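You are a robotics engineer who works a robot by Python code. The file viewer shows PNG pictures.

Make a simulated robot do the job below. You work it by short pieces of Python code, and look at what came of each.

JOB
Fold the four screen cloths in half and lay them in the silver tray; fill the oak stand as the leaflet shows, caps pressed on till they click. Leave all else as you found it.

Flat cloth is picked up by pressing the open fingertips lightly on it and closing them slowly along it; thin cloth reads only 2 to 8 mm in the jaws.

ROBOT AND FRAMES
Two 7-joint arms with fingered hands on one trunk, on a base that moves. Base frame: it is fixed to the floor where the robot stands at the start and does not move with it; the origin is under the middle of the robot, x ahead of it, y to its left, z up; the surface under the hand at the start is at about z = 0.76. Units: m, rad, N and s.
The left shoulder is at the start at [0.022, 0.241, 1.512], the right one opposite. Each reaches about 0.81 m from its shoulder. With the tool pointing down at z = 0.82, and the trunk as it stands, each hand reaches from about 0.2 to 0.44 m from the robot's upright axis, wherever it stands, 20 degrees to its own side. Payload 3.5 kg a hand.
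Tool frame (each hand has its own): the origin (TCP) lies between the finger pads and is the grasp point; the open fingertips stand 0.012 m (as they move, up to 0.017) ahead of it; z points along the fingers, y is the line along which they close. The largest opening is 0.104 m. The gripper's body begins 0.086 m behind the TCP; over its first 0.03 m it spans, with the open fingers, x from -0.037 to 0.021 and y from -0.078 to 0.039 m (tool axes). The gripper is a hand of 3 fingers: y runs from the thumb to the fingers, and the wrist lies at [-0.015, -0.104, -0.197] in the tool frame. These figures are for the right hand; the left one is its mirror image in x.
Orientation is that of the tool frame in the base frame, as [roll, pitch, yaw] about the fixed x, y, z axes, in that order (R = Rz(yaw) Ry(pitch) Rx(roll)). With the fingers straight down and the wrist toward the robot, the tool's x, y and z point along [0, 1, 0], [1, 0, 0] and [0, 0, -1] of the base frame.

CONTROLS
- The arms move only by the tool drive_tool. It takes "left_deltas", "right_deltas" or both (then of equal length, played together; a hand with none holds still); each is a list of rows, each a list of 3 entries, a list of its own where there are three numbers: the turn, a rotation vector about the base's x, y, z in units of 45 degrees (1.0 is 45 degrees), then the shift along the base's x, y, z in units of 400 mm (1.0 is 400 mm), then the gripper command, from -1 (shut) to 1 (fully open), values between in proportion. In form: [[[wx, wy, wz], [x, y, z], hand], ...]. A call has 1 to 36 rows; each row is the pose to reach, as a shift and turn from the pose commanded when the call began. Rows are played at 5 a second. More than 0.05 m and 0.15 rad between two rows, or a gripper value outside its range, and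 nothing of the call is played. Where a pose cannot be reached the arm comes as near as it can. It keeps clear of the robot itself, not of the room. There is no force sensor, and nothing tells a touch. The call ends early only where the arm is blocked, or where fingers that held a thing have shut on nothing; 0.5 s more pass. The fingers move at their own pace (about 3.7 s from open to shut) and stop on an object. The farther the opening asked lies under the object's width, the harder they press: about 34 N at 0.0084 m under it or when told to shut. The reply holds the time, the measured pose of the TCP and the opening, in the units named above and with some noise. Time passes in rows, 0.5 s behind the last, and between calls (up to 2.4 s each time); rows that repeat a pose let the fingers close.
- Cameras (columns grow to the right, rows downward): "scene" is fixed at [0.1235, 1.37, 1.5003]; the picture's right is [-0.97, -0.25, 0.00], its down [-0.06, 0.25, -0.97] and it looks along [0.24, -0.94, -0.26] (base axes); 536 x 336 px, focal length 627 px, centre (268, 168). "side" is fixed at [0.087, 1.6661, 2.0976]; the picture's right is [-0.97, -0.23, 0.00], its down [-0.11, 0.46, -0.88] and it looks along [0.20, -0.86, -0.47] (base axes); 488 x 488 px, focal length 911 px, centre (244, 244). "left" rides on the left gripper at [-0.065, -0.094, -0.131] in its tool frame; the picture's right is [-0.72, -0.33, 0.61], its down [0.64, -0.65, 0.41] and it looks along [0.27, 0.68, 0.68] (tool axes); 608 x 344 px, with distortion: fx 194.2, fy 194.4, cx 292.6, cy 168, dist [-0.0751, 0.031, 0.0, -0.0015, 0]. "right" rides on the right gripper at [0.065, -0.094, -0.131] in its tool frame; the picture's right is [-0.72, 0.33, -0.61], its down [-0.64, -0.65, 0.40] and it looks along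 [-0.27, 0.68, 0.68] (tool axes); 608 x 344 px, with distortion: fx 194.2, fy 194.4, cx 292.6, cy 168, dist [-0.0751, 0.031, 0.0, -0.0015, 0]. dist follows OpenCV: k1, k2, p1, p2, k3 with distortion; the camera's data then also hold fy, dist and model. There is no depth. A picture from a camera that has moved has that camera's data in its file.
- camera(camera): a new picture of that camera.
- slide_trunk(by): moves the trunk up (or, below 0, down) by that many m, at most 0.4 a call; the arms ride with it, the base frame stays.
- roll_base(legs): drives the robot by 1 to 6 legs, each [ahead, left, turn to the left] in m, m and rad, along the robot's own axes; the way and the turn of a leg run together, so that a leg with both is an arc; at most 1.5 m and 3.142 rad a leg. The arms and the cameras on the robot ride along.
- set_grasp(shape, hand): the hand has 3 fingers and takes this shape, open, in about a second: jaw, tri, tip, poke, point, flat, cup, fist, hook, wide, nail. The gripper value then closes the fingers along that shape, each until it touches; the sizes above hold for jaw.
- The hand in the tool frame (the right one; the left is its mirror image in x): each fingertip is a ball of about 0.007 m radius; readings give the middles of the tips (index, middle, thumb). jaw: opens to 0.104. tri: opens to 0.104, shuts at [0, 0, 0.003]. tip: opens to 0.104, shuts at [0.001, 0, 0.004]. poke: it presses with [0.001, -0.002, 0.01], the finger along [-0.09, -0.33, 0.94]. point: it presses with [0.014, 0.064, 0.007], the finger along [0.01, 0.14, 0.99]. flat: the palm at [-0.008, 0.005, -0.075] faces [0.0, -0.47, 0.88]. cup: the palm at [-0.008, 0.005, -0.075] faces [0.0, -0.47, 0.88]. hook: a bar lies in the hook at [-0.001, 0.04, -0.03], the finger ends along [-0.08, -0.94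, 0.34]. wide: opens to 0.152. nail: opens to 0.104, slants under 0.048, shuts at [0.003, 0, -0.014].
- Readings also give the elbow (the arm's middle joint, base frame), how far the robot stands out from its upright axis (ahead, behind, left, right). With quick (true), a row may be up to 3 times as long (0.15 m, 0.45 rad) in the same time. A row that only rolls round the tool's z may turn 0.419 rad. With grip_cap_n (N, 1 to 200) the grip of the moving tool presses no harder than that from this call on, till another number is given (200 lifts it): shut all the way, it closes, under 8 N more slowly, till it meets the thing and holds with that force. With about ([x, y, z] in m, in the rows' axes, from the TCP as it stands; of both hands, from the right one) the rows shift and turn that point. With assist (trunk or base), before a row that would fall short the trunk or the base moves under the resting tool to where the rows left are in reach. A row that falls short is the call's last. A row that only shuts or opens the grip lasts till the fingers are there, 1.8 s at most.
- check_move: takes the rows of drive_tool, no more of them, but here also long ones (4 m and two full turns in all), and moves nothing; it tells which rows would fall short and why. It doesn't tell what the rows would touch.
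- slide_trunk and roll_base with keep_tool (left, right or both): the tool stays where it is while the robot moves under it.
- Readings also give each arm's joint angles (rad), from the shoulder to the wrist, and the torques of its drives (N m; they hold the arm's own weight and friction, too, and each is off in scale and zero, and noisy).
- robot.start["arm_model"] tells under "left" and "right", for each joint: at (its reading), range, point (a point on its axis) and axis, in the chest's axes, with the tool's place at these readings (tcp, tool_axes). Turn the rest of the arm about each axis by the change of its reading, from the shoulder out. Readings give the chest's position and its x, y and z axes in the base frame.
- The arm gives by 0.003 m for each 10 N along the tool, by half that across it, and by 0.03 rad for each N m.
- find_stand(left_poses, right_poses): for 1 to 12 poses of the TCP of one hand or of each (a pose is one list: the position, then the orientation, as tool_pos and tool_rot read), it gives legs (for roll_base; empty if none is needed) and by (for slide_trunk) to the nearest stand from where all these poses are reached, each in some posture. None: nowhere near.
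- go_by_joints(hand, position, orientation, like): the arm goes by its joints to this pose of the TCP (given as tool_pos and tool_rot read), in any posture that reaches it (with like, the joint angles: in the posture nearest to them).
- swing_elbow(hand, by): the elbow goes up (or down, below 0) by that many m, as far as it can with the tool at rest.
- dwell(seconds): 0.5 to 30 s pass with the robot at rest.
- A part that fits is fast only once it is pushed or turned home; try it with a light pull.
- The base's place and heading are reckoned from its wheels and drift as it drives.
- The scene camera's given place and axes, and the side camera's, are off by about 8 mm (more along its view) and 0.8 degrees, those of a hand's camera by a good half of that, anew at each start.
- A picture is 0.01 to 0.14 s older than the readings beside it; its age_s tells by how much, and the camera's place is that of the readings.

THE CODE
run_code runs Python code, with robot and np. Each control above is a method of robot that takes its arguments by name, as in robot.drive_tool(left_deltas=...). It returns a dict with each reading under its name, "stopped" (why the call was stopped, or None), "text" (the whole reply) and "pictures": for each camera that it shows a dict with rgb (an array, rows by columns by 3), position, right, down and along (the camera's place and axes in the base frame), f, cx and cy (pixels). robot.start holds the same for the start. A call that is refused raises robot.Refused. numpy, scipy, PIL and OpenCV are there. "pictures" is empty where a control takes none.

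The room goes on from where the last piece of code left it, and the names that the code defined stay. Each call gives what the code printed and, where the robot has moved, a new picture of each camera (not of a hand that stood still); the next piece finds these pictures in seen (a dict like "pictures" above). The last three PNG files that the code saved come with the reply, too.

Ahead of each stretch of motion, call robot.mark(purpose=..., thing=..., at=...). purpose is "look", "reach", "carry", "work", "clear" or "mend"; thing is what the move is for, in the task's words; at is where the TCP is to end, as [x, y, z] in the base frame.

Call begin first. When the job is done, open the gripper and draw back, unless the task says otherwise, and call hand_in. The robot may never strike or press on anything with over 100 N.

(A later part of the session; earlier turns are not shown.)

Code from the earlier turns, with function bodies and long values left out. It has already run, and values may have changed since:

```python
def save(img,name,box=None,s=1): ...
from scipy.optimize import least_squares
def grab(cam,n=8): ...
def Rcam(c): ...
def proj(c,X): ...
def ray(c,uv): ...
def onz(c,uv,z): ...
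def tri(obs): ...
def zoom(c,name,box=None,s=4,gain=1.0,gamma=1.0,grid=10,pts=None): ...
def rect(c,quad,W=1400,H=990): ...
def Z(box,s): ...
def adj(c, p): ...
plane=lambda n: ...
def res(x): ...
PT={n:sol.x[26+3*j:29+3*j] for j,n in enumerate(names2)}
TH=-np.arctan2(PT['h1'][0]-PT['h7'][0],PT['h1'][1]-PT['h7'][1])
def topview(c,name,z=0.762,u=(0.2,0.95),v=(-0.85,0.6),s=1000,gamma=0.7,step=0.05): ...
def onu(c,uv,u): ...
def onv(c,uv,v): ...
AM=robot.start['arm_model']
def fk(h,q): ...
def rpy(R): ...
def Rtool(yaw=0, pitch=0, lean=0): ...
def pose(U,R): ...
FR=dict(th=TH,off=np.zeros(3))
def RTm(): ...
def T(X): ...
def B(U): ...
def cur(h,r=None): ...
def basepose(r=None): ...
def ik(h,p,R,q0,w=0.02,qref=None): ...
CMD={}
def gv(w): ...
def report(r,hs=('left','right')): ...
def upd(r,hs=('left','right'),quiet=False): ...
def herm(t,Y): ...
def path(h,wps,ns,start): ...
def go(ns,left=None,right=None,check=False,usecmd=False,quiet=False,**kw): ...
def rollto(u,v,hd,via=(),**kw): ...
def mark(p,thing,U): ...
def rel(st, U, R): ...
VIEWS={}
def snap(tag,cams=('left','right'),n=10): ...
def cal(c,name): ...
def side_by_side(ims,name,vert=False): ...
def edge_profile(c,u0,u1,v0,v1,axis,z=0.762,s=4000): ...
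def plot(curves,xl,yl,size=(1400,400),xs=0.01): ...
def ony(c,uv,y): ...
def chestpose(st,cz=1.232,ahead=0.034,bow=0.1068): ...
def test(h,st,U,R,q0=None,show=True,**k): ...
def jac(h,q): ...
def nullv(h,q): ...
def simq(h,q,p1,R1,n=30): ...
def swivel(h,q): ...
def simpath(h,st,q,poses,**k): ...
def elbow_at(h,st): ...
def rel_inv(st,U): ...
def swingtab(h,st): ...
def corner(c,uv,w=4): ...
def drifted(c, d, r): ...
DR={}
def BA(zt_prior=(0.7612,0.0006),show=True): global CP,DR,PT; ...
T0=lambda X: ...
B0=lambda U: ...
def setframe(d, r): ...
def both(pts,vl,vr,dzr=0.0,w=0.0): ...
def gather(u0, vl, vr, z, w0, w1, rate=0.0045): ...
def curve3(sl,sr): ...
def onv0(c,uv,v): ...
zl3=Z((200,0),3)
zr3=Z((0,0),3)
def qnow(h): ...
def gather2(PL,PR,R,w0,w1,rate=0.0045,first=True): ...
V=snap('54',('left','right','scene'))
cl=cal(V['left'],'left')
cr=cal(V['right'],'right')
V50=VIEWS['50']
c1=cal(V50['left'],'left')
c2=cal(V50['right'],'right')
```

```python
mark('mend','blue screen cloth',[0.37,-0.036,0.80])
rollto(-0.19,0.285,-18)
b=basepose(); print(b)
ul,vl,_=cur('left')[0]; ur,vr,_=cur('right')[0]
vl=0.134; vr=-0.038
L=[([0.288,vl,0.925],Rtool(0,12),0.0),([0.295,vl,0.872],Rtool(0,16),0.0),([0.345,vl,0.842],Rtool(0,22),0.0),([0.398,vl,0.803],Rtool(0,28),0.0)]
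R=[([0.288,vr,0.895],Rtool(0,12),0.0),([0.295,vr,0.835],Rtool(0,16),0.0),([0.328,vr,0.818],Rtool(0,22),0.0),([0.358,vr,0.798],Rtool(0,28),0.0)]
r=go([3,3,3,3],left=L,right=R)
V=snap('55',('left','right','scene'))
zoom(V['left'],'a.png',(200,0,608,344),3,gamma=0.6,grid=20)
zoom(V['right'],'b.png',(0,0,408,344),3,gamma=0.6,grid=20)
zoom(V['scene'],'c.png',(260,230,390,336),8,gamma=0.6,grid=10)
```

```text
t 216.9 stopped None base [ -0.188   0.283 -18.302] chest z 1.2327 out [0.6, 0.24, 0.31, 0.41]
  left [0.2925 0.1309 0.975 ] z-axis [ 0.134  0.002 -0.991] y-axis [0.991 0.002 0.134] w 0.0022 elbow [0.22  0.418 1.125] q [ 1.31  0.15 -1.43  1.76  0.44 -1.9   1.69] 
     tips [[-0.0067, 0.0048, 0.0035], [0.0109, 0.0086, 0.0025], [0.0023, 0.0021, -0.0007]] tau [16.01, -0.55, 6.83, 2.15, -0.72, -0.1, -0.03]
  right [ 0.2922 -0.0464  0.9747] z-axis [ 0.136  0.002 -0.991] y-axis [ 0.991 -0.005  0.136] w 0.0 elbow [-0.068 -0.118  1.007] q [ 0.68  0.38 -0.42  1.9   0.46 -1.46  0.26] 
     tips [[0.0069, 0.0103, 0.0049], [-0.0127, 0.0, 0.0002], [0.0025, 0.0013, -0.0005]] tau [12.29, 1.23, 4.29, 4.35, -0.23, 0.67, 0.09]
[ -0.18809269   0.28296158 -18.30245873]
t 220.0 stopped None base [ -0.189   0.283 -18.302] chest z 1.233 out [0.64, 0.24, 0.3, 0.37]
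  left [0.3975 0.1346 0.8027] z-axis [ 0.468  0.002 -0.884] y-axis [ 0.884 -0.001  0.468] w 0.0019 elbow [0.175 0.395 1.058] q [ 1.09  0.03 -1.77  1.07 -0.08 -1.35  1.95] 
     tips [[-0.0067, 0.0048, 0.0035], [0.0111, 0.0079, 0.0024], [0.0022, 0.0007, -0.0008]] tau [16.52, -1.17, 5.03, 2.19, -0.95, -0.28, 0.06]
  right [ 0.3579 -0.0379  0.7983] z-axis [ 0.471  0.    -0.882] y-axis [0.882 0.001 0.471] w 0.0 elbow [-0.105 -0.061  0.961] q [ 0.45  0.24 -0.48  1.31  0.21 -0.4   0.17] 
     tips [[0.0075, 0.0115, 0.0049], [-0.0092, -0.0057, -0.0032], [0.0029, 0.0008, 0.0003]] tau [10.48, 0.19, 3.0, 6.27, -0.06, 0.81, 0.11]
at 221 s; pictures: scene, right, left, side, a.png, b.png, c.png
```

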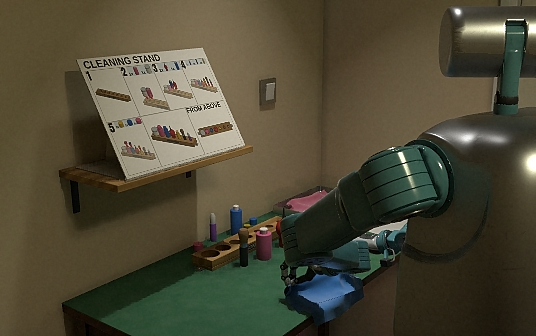

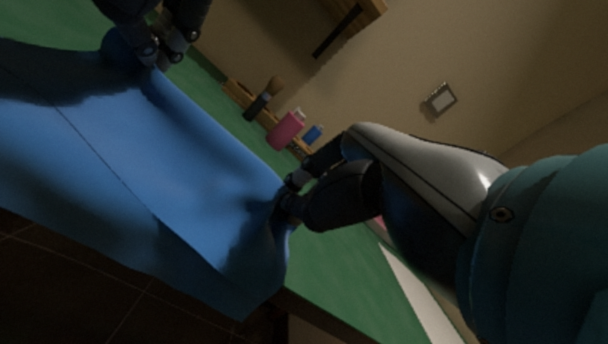

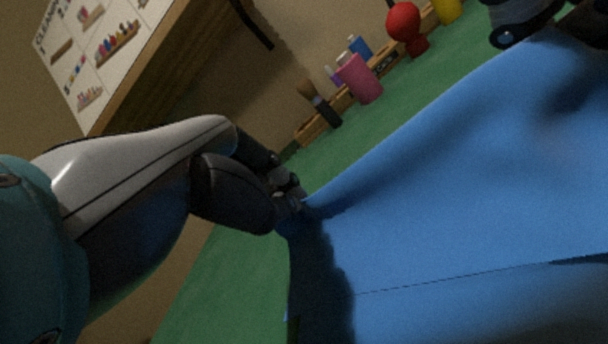

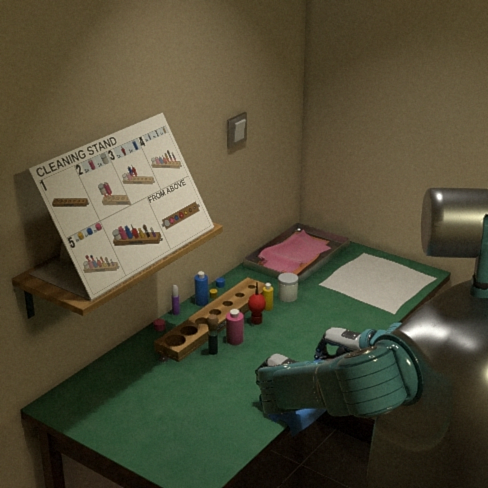

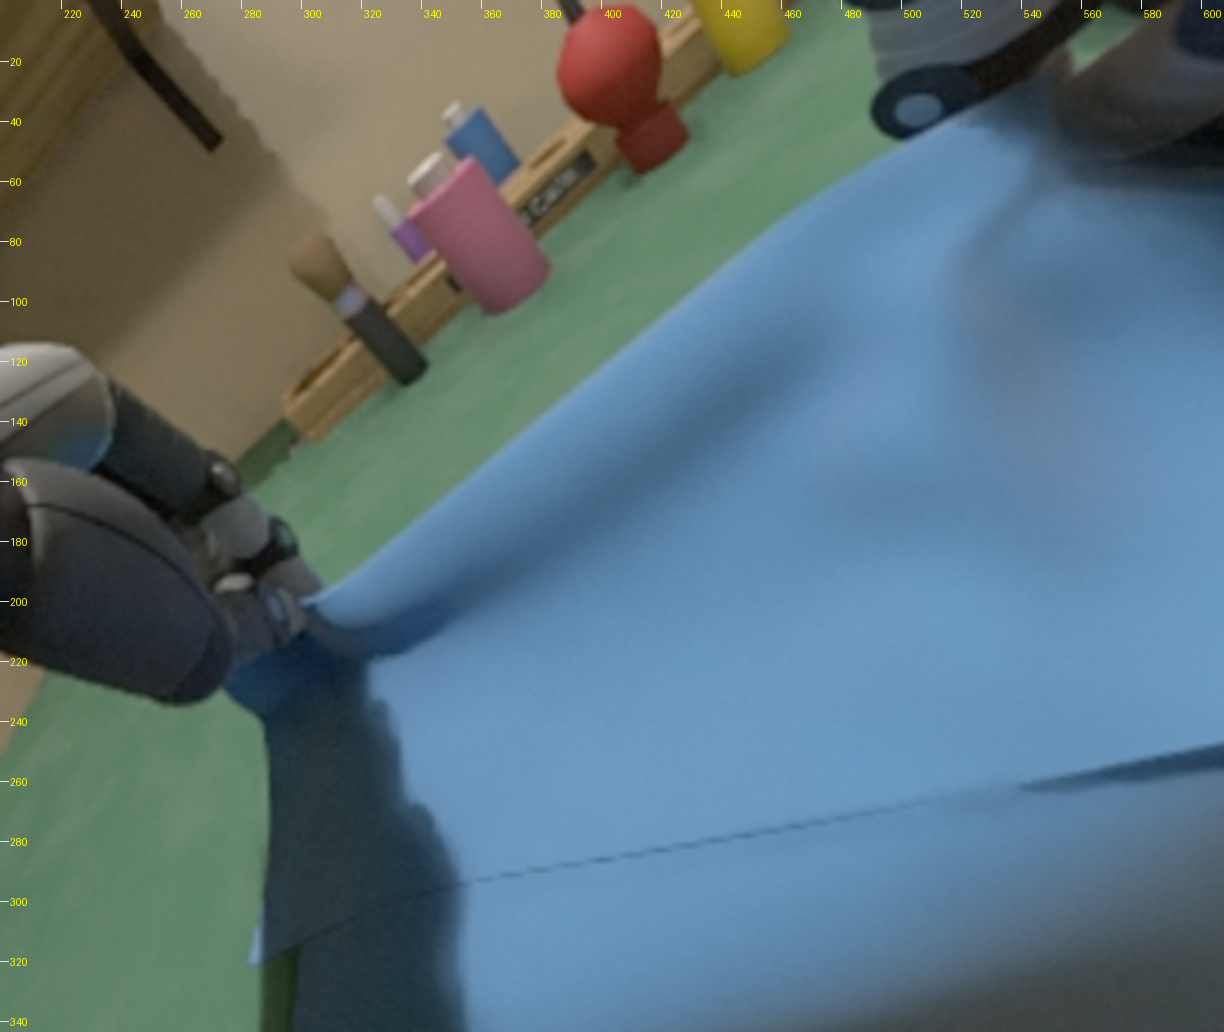

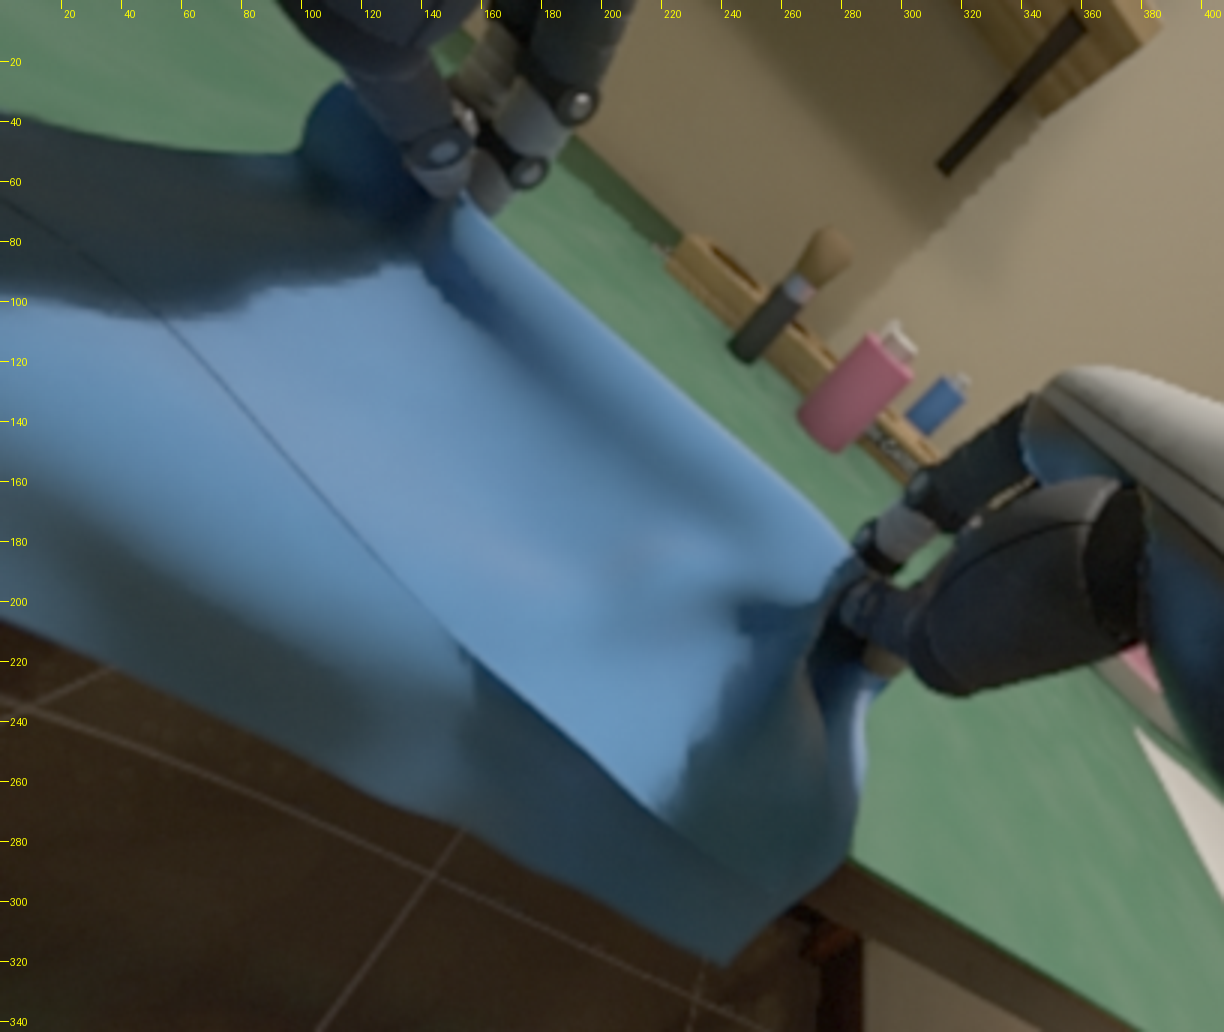

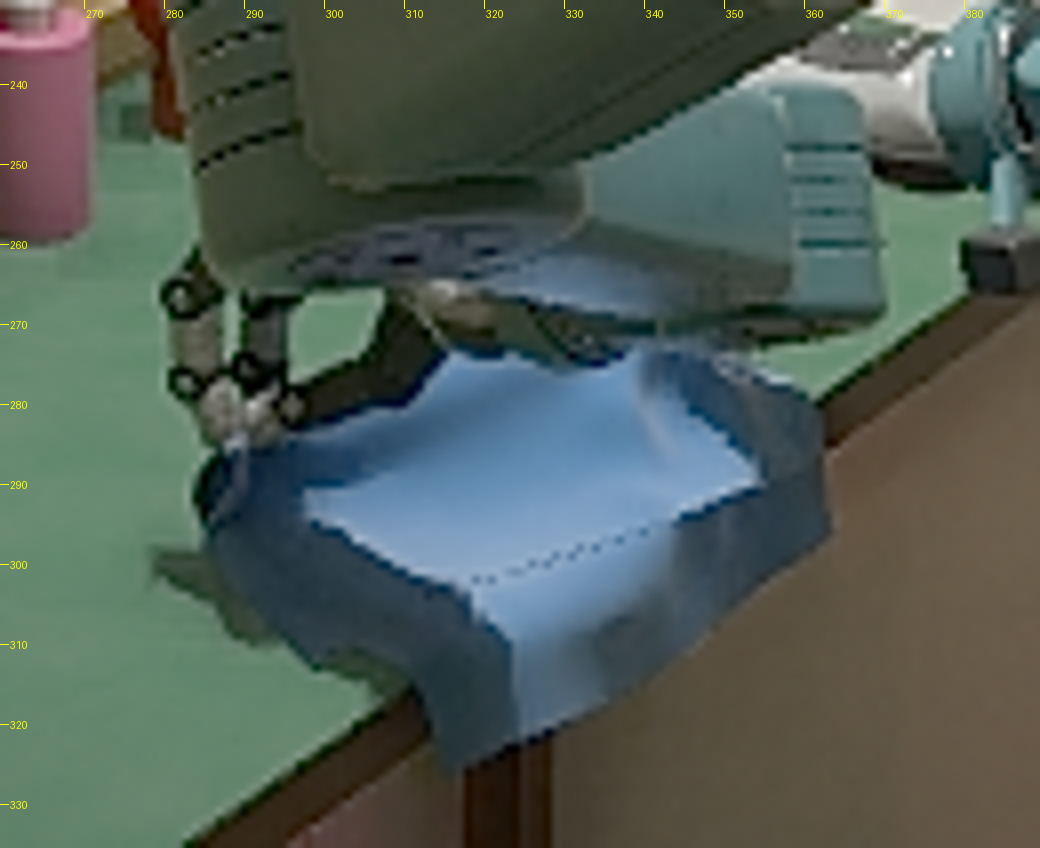

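```python
cl=cal(V['left'],'left'); cr=cal(V['right'],'right'); scc=cal(V['scene'],'scene'); zc=Z((260,230),8)
def tri2(obs):
    # hand cameras (odometry frame) and fixed cameras (true frame) together, in the table frame
    A=np.zeros((3,3)); b=np.zeros(3); L=[]
    for c,uv,fixed in obs:
        p=np.array(c['position']); d=ray(c,uv)
        if fixed: p_,d_=T0(p),T0(p+d)-T0(p)
        else: p_,d_=T(p),T(p+d)-T(p)
        M=np.eye(3)-np.outer(d_,d_); A+=M; b+=M@p_; L.append((M,p_))
    X=np.linalg.solve(A,b); return X.round(4),[round(np.linalg.norm(M@(X-p)),4) for M,p in L]
print('FR',tri2([(cr,zr3(725,965),0),(scc,zc(833,535),1)]))
print('NL',tri2([(cl,zl3(250,963),0),(scc,zc(312,668),1)]))
print('FL',onv0(scc,zc(448,775),0.155))
print('table edge',[T(onz(cr,zr3(*p),0.76)).round(4) for p in [(850,857),(1000,940),(1150,1025)]],[T0(onz(scc,zc(*p),0.76)).round(4) for p in [(190,843),(400,700),(830,400)]])
print('flap edge',[T(onz(cr,zr3(*p),0.766)).round(3) for p in [(20,215),(165,320),(445,630),(650,808),(770,890)]])
```

```text
FR (array([ 0.3065, -0.071 ,  0.7122]), [np.float64(0.0013), np.float64(0.0013)])
NL (array([0.3436, 0.1869, 0.7602]), [np.float64(0.002), np.float64(0.002)])
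FL [0.31636397 0.155      0.72078308]
table edge [array([ 0.3155, -0.0743,  0.76  ]), array([ 0.3187, -0.139 ,  0.76  ]), array([ 0.3224, -0.225 ,  0.76  ])] [array([0.3165, 0.2894, 0.76  ]), array([0.3145, 0.1851, 0.76  ]), array([ 0.3126, -0.0741,  0.76  ])]
flap edge [array([0.332, 0.146, 0.766]), array([0.328, 0.121, 0.766]), array([0.302, 0.04 , 0.766]), array([ 0.293, -0.013,  0.766]), array([ 0.29 , -0.046,  0.766])]
at 221 s; pictures: none, as the robot has not moved
```

```python
print(FR, DR, TH)
print({k:np.round(T0(v),4) for k,v in PT.items() if k.endswith('T') or k[0]=='w' or k[0]=='h' or k[0]=='s' or k[0]=='t'})
print(list(PT.keys()))
```

```text
{'th': np.float64(-0.38956183391163396), 'off': array([0.00093592, 0.00230474, 0.        ])} {1: array([-5.15813432e-04, -5.34199932e-05, -7.03992369e-03]), 2: array([-0.00318448, -0.00184828, -0.01238337])} -0.40194520450406857
{'blowT': array([ 0.6272, -0.1368,  0.8848]), 'bluT': array([ 0.8072, -0.1263,  0.8581]), 'brT': array([0.6385, 0.0386, 0.8702]), 'h1': array([0.7167, 0.0967, 0.7927]), 'h2': array([0.7176, 0.0405, 0.7926]), 'h3': array([ 0.7167, -0.0163,  0.7927]), 'h4': array([ 0.7163, -0.0709,  0.7926]), 'h5': array([ 0.7164, -0.1271,  0.7927]), 'h6': array([ 0.7164, -0.1828,  0.7926]), 'h7': array([ 0.7168, -0.2387,  0.7925]), 'jarT': array([ 0.6287, -0.2927,  0.8262]), 'penT': array([ 0.8313, -0.0426,  0.8526]), 'pinkT': array([ 0.6207, -0.0297,  0.8502]), 'sLB': array([0.7558, 0.1329, 0.7927]), 'sLF': array([0.6757, 0.1335, 0.7927]), 'sRB': array([ 0.7554, -0.2757,  0.7927]), 'tBL': array([0.8549, 0.4969, 0.7602]), 'yelT': array([ 0.6414, -0.2116,  0.838 ]), 'wFL': array([ 0.5955, -0.4083,  0.7613]), 'wFR': array([ 0.5862, -0.6541,  0.7612]), 'wNR': array([ 0.3325, -0.6426,  0.7612]), 'tNR': array([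 0.3162, -0.6932,  0.7612]), 'tNL': array([0.3169, 0.4971, 0.7612])}
['bFL', 'bFR', 'bNL', 'bNR', 'blowT', 'bluT', 'brT', 'capB', 'capP', 'capY', 'h1', 'h2', 'h3', 'h4', 'h5', 'h6', 'h7', 'jarT', 'oFL', 'oFR', 'oNR', 'pFL', 'pNL', 'pNR', 'penT', 'pinkT', 'sLB', 'sLF', 'sRB', 'tBL', 'yelT', 'pFR', 'wFL', 'wFR', 'wNR', 'tNR', 'rBL', 'rBR', 'oNL', 'tNL', 'rFL']
at 221 s; pictures: none, as the robot has not moved
```

```python
LM={k:T0(v) for k,v in PT.items()}
def overlay(V,c,name,box,s,keys=('blowT','bluT','brT','jarT','penT','pinkT','yelT','h1','h2','h3','h4','h5','h6','h7','sLB','sLF','sRB','capB','capP','capY','wFL','wFR','wNR','rFL','rBL','rBR'),gamma=0.6,extra=()):
    cc=cal(V[c],c); X=np.array([LM[k] for k in keys if k in LM]+list(extra)); Xb=B(X)
    q=(Xb-cc['position'])@Rcam(cc).T; ok=(q[:,2]>0.02)&(np.hypot(q[:,0],q[:,1])<2.2*q[:,2])
    zoom(V[c],name,box,s,gamma=gamma,pts=proj(cc,Xb[ok]))
edge=[[0.3160,v,0.760] for v in np.arange(-0.3,0.2,0.02)]
overlay(V,'left','a.png',(280,0,480,160),6)
overlay(V,'right','b.png',(200,60,460,344),4,extra=edge)
```

```text
at 221 s; pictures: a.png, b.png
```

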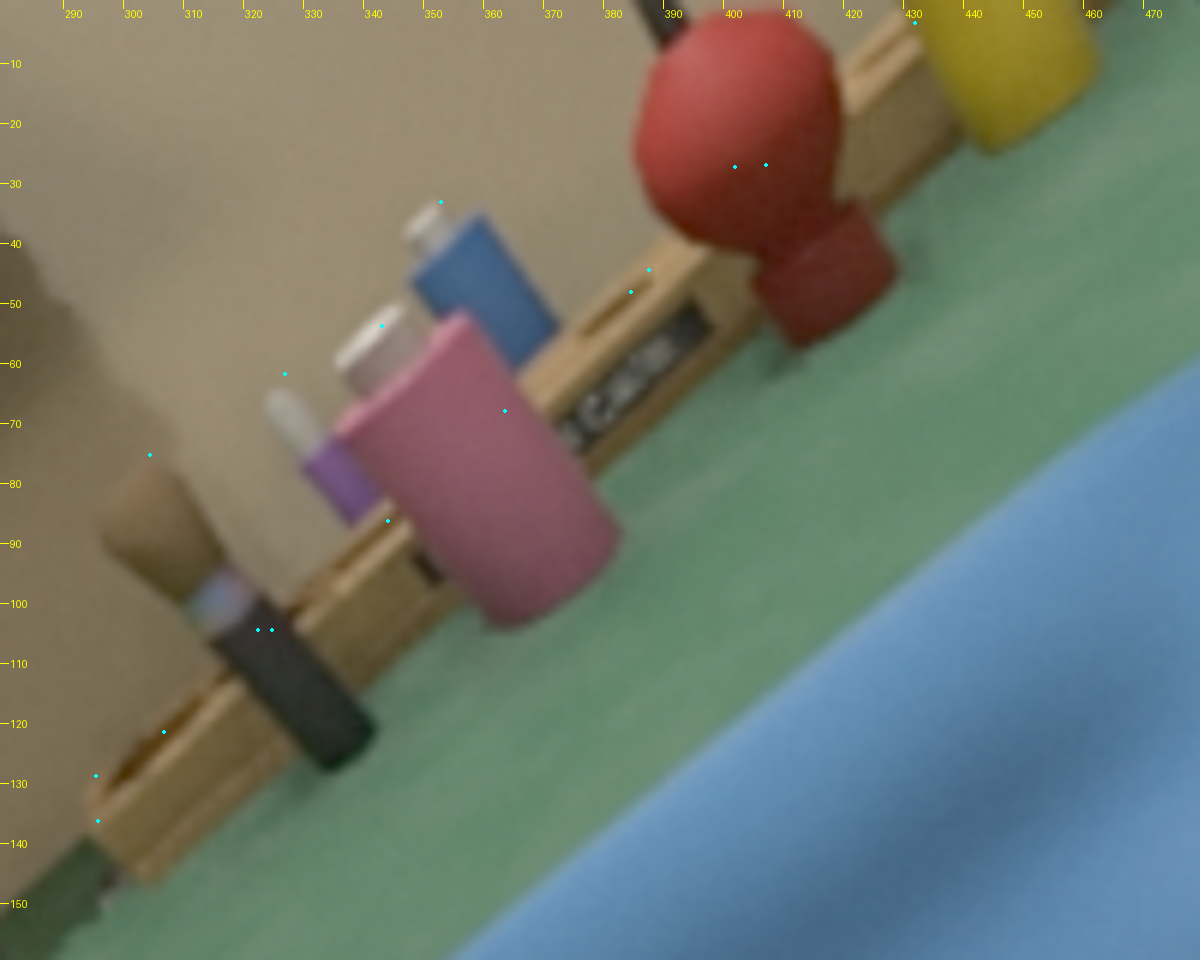

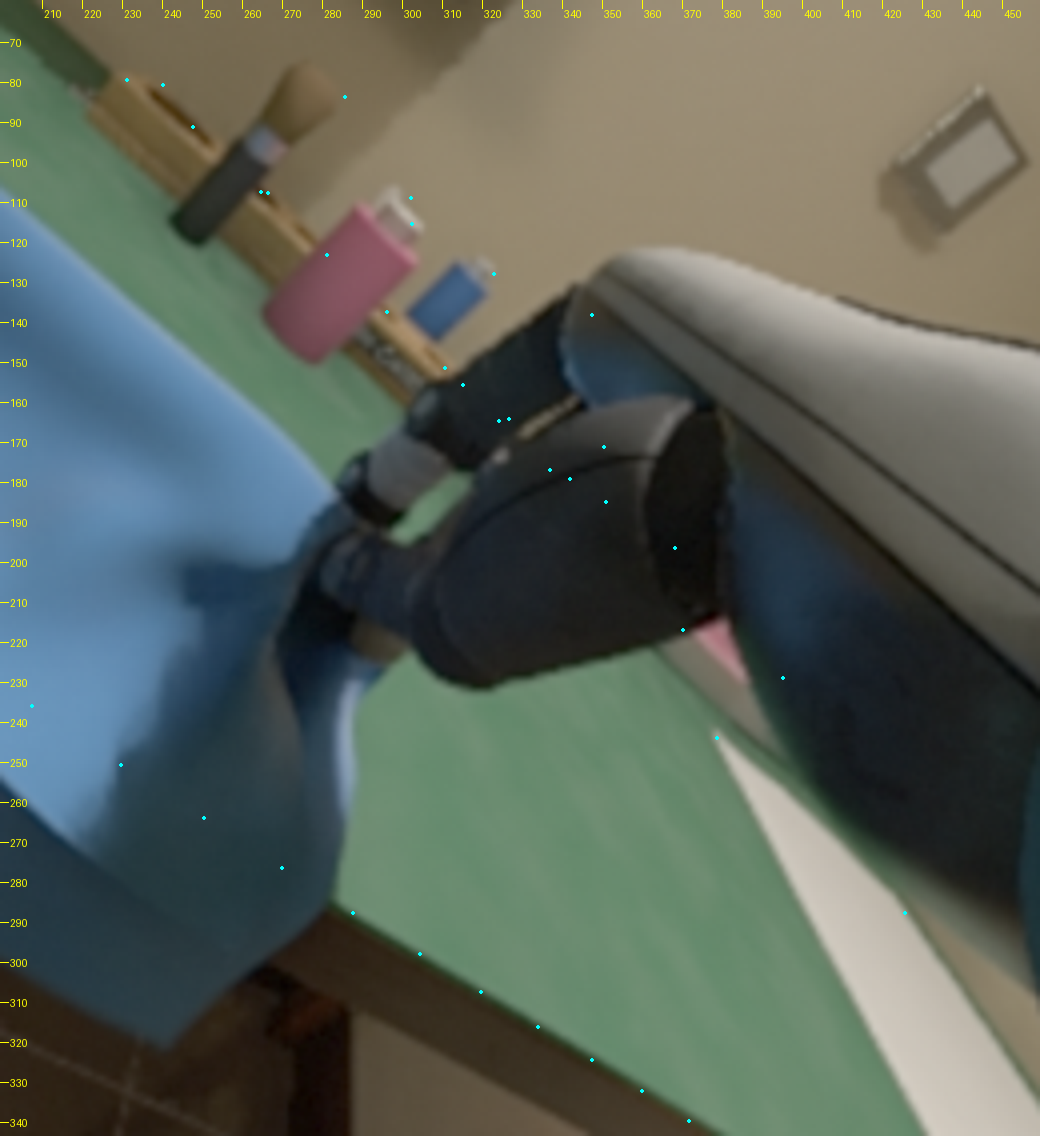

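```python
def register(obs,lines=(),apply=True):
    # obs: (calibrated camera, pixel, true table point); lines: (camera, pixel, z, u_true)
    th0,off0=FR['th'],FR['off'].copy()
    def f(x):
        FR['th']=th0+x[2]; FR['off']=off0+[x[0],x[1],0]
        r=[proj(c,B(U))[0]-np.array(uv) for c,uv,U in obs]+[[(T(onz(c,uv,z))[0]-u)*700] for c,uv,z,u in lines]
        return np.concatenate(r)
    b0=basepose(); s=least_squares(f,np.zeros(3)); res=f(s.x); print('base',b0.round(4),'->',basepose().round(4),'res',res.round(1))
    if not apply: FR['th'],FR['off']=th0,off0
    for h in ('left','right'): CMD[h]=cur(h)
za=Z((280,0),6); zb=Z((200,60),4)
register([(cl,za(368,337),LM['pinkT']),(cl,za(422,220),LM['bluT']),(cl,za(275,395),LM['penT']),(cl,za(615,310),LM['h4']),(cl,za(152,742),LM['h1']),(cr,zb(407,207),LM['pinkT']),(cr,zb(485,266),LM['bluT']),(cr,zb(715,730),LM['wFL'])],
  [(cr,zb(332,900),0.76,0.316),(cr,zb(728,1130),0.76,0.316)])
print(cur('left')[0],cur('right')[0])
print('FR',tri2([(cr,zr3(725,965),0),(scc,zc(833,535),1)]))
print('table edge',[T(onz(cr,zb(*p),0.76)).round(4) for p in [(332,900),(728,1130)]])
```

```text
base [ -0.1885   0.2829 -18.3025] -> [ -0.1819   0.3013 -19.3641] res [  4.   -3.5   3.   -2.9   1.6  -3.4 -17.7  16.3   2.7  -1.9   2.6   5.6
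   2.2   1.9   0.3   1.   -0.1   1.2]
[0.40133671 0.14214854 0.8027    ] [ 0.35848375 -0.02957424  0.7983    ]
FR (array([ 0.3   , -0.0565,  0.7207]), [np.float64(0.0001), np.float64(0.0001)])
table edge [array([ 0.3158, -0.0648,  0.76  ]), array([ 0.3177, -0.2119,  0.76  ])]
at 221 s; pictures: none, as the robot has not moved
```

```python
register([(cl,za(368,337),LM['pinkT']),(cl,za(422,220),LM['bluT']),(cl,za(275,395),LM['penT']),(cl,za(615,310),LM['h5']),(cl,za(152,742),LM['h1']),(cr,zb(407,207),LM['pinkT']),(cr,zb(485,266),LM['bluT']),(cr,zb(715,730),LM['wFL'])],
  [(cr,zb(332,900),0.76,0.316),(cr,zb(728,1130),0.76,0.316)])
print(cur('left')[0],cur('right')[0])
print('FR',tri2([(cr,zr3(725,965),0),(scc,zc(833,535),1)]))
print('table edge',[T(onz(cr,zb(*p),0.76)).round(4) for p in [(332,900),(728,1130)]])
```

```text
base [ -0.1819   0.3013 -19.3641] -> [ -0.1833   0.2907 -19.2348] res [-0.2  0.6  0.3 -0.2 -0.8 -1.  -0.2 -0.4 -0.1  0.6 -0.4  2.5  0.4 -0.1
 -1.5 -0.7 -0.6  1. ]
[0.40023992 0.13279081 0.8027    ] [ 0.35777442 -0.0390282   0.7983    ]
FR (array([ 0.3063, -0.0713,  0.7119]), [np.float64(0.0016), np.float64(0.0016)])
table edge [array([ 0.3152, -0.0743,  0.76  ]), array([ 0.3174, -0.2215,  0.76  ])]
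at 221 s; pictures: none, as the robot has not moved
```

```python
r=go([4],left=[([0.421,0.133,0.797],Rtool(0,30),0.0)],right=[([0.384,-0.039,0.795],Rtool(0,30),0.0)])
V=snap('56',('left','right','scene'))
zoom(V['right'],'b.png',(0,0,408,344),3,gamma=0.6,grid=20)
zoom(V['scene'],'c.png',(260,230,390,336),8,gamma=0.6,grid=10)
```

```text
t 222.1 stopped None base [ -0.183   0.291 -19.235] chest z 1.2331 out [0.67, 0.24, 0.3, 0.36]
  left [0.4203 0.1324 0.7973] z-axis [ 0.5   -0.002 -0.866] y-axis [ 0.866 -0.003  0.5  ] w 0.0019 elbow [0.174 0.384 1.055] q [ 1.07 -0.02 -1.77  0.92 -0.11 -1.28  1.98] 
     tips [[-0.0067, 0.0048, 0.0035], [0.0111, 0.0079, 0.0024], [0.0022, 0.0007, -0.0008]] tau [17.11, -1.47, 4.64, 1.68, -0.9, -0.35, 0.03]
  right [ 0.3836 -0.039   0.7955] z-axis [ 0.497 -0.004 -0.868] y-axis [ 0.868 -0.007  0.497] w 0.0 elbow [-0.079 -0.053  0.972] q [ 0.55  0.21 -0.52  1.15  0.25 -0.3   0.15] 
     tips [[0.0077, 0.0112, 0.0047], [-0.0092, -0.0057, -0.0032], [0.0001, 0.0042, -0.0006]] tau [12.4, 0.51, 2.28, 5.62, 0.12, 0.98, 0.11]
at 222 s; pictures: scene, right, left, side, b.png, c.png
```

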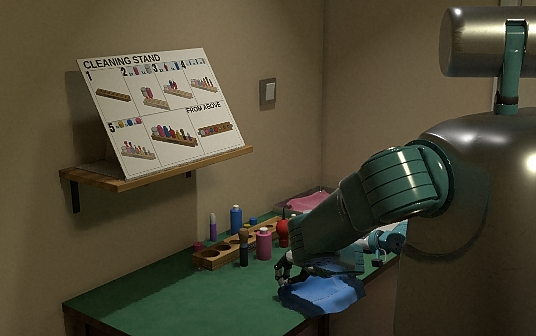

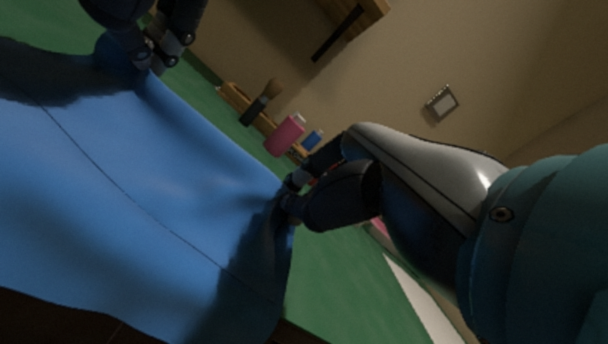

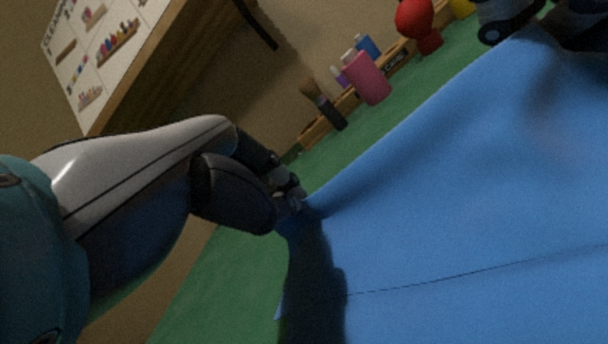

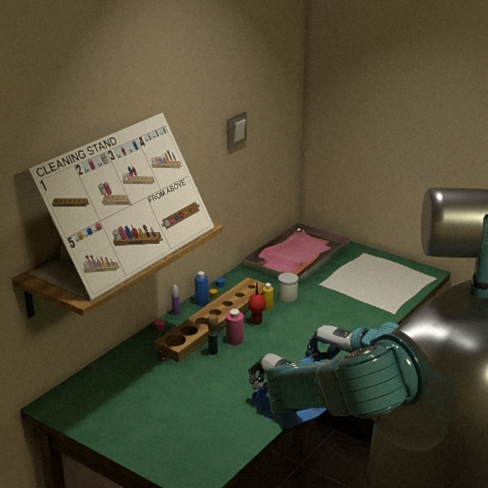

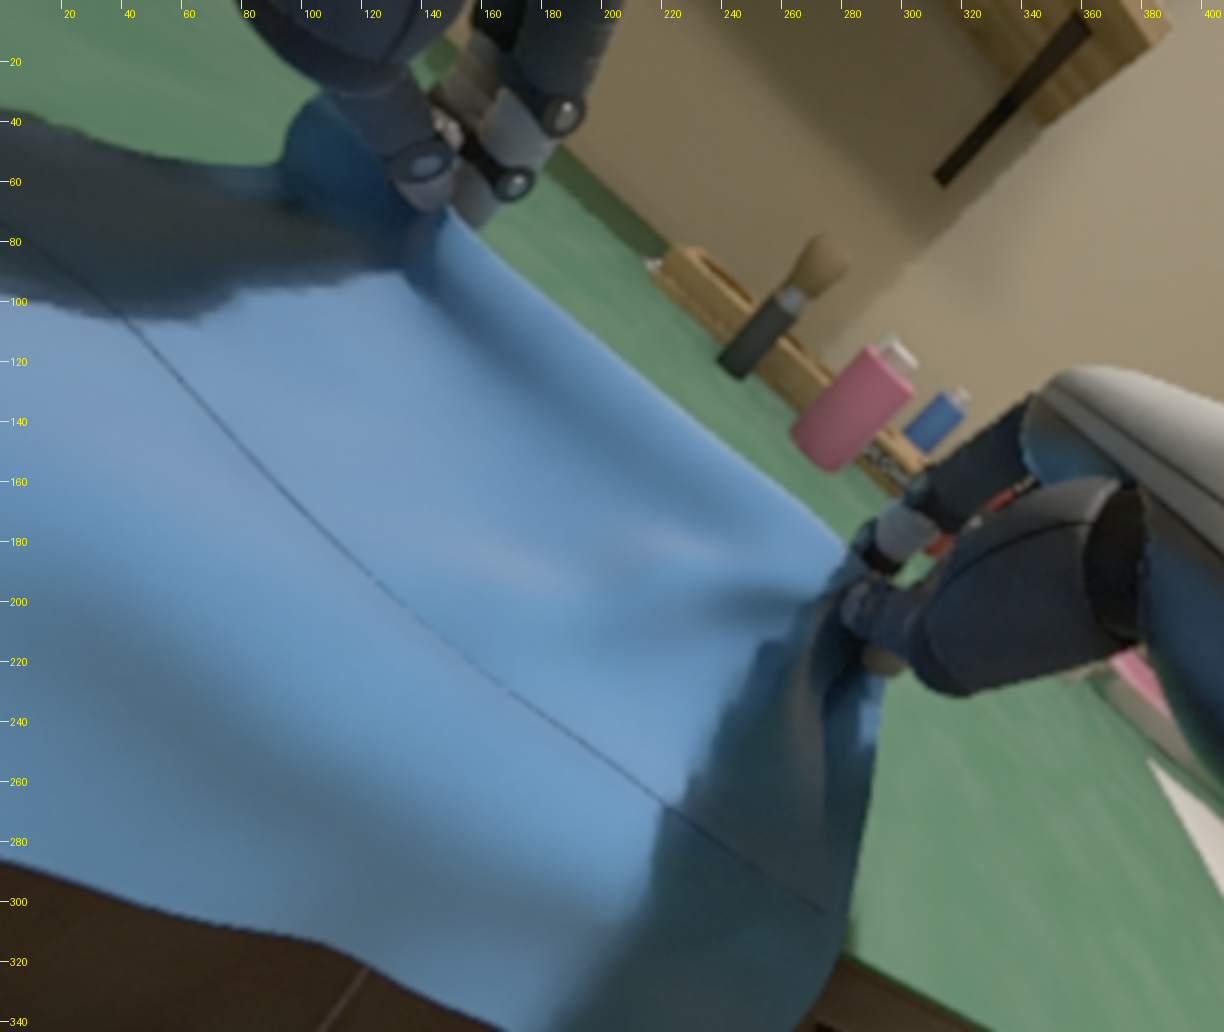

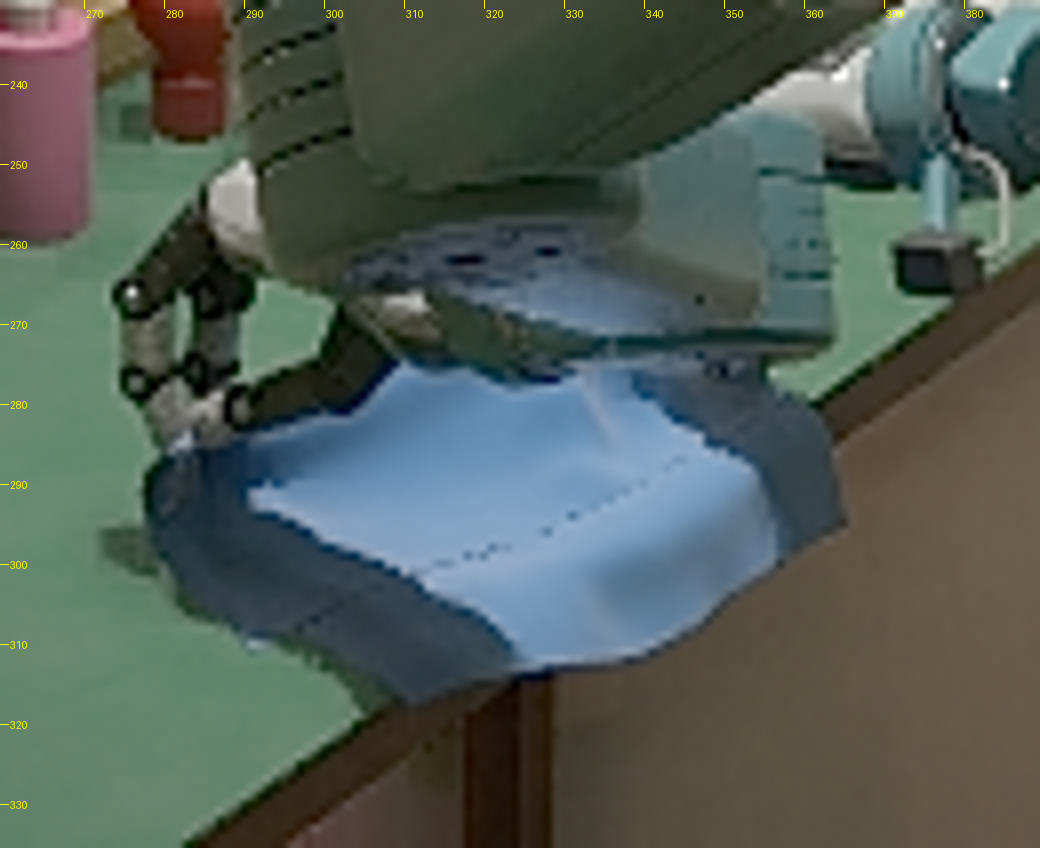

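```python
cl=cal(V['left'],'left'); cr=cal(V['right'],'right'); scc=cal(V['scene'],'scene'); sd=cal(V['side'],'side')
for v in (0.155,0.17,0.18): print('FL',onv0(scc,zc(410,705),v).round(4))
for v in (-0.06,-0.072,-0.08): print('FR',onv0(scc,zc(848,522),v).round(4))
zoom(V['side'],'a.png',(240,380,340,440),10,gamma=0.5)
side_by_side([topview(cl,None,z=0.762,u=(0.25,0.48),v=(-0.12,0.22),s=1900,gamma=0.6,step=0.02),topview(cr,None,z=0.762,u=(0.25,0.48),v=(-0.12,0.22),s=1900,gamma=0.6,step=0.02)],'b.png')
```

```text
Traceback (most recent call last):
  File "code115", line 2, in <module>
    cl=cal(V['left'],'left'); cr=cal(V['right'],'right'); scc=cal(V['scene'],'scene'); sd=cal(V['side'],'side')
                                                                                              ~^^^^^^^^
KeyError: 'side'
at 222 s; pictures: none, as the robot has not moved
```

```python
V=snap('56',('left','right','scene','side'),12)
cl=cal(V['left'],'left'); cr=cal(V['right'],'right'); scc=cal(V['scene'],'scene'); sd=cal(V['side'],'side')
for v in (0.155,0.17,0.18): print('FL',onv0(scc,zc(410,705),v).round(4))
for v in (-0.06,-0.072,-0.08): print('FR',onv0(scc,zc(848,522),v).round(4))
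zoom(V['side'],'a.png',(240,380,340,440),10,gamma=0.5)
side_by_side([topview(cl,None,z=0.762,u=(0.25,0.48),v=(-0.12,0.22),s=1900,gamma=0.6,step=0.02),topview(cr,None,z=0.762,u=(0.25,0.48),v=(-0.12,0.22),s=1900,gamma=0.6,step=0.02)],'b.png')
```

```text
FL [0.3306 0.155  0.7399]
FL [0.3208 0.17   0.7497]
FL [0.3143 0.18   0.7562]
FR [ 0.2965 -0.06    0.7252]
FR [ 0.3028 -0.072   0.7184]
FR [ 0.3071 -0.08    0.7139]
at 222 s; pictures: a.png, b.png
```

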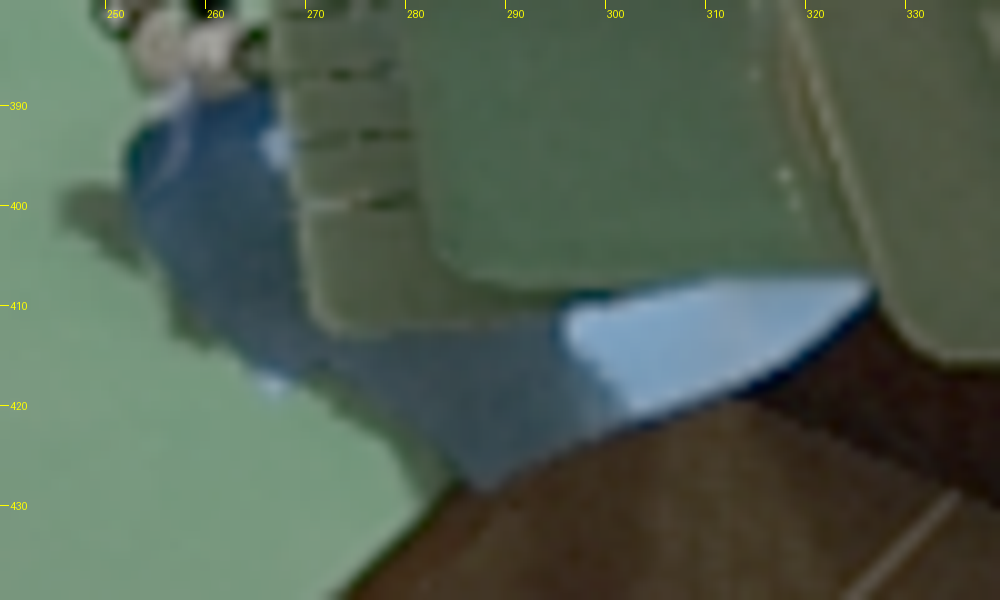

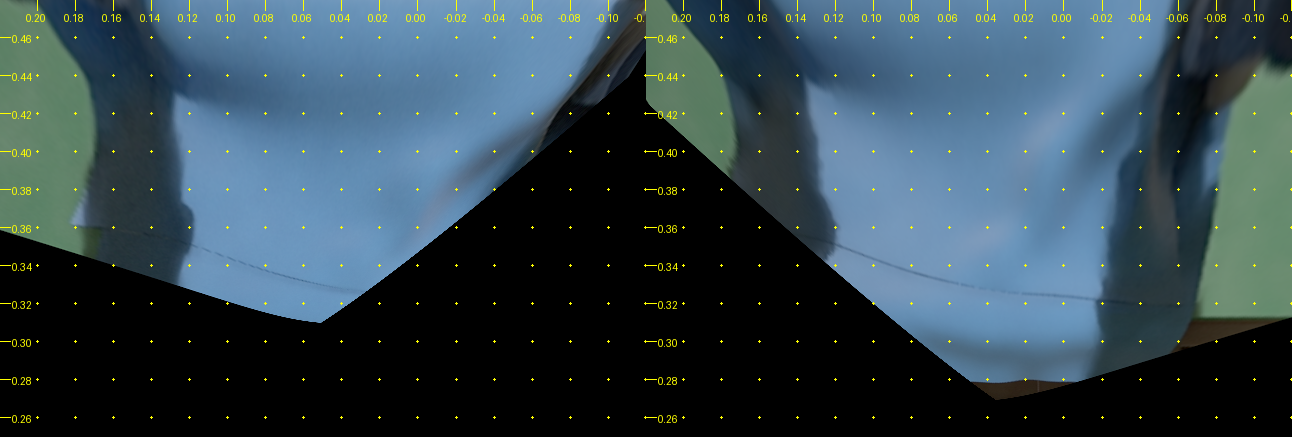

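```python
print('FL',tri2([(sd,(288,428.3),1),(scc,zc(410,705),1)]))
r=go([4],left=[([0.412,0.133,0.790],Rtool(0,30),0.0)],right=[([0.412,-0.041,0.793],Rtool(0,30),0.0)])
V=snap('57',('left','right','scene','side'))
cl=cal(V['left'],'left'); cr=cal(V['right'],'right'); scc=cal(V['scene'],'scene'); sd=cal(V['side'],'side')
zoom(V['side'],'a.png',(240,380,340,440),10,gamma=0.5)
zoom(V['right'],'b.png',(0,0,408,344),3,gamma=0.6,grid=20)
zoom(V['scene'],'c.png',(260,230,390,336),8,gamma=0.6,grid=10)
```

```text
FL (array([0.3105, 0.1847, 0.7595]), [np.float64(0.0006), np.float64(0.0006)])
t 223.8 stopped None base [ -0.183   0.291 -19.235] chest z 1.2331 out [0.7, 0.24, 0.3, 0.35]
  left [0.4122 0.1327 0.7899] z-axis [ 0.5   -0.002 -0.866] y-axis [ 0.866 -0.003  0.5  ] w 0.0019 elbow [0.17  0.383 1.051] q [ 1.05 -0.03 -1.77  0.92 -0.13 -1.29  2.  ] 
     tips [[-0.0067, 0.0048, 0.0035], [0.0111, 0.0079, 0.0024], [0.0022, 0.0007, -0.0008]] tau [16.57, -1.51, 4.58, 1.61, -0.87, -0.29, 0.02]
  right [ 0.4114 -0.0409  0.7928] z-axis [ 0.497  0.002 -0.868] y-axis [0.868 0.003 0.497] w 0.0 elbow [-0.046 -0.052  0.99 ] q [ 0.67  0.18 -0.6   0.96  0.32 -0.22  0.13] 
     tips [[0.0077, 0.0112, 0.0047], [-0.0092, -0.0057, -0.0032], [0.0001, 0.0042, -0.0006]] tau [13.15, 0.27, 2.88, 5.91, 0.03, 0.89, 0.13]
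at 224 s; pictures: scene, right, left, side, a.png, b.png, c.png
```

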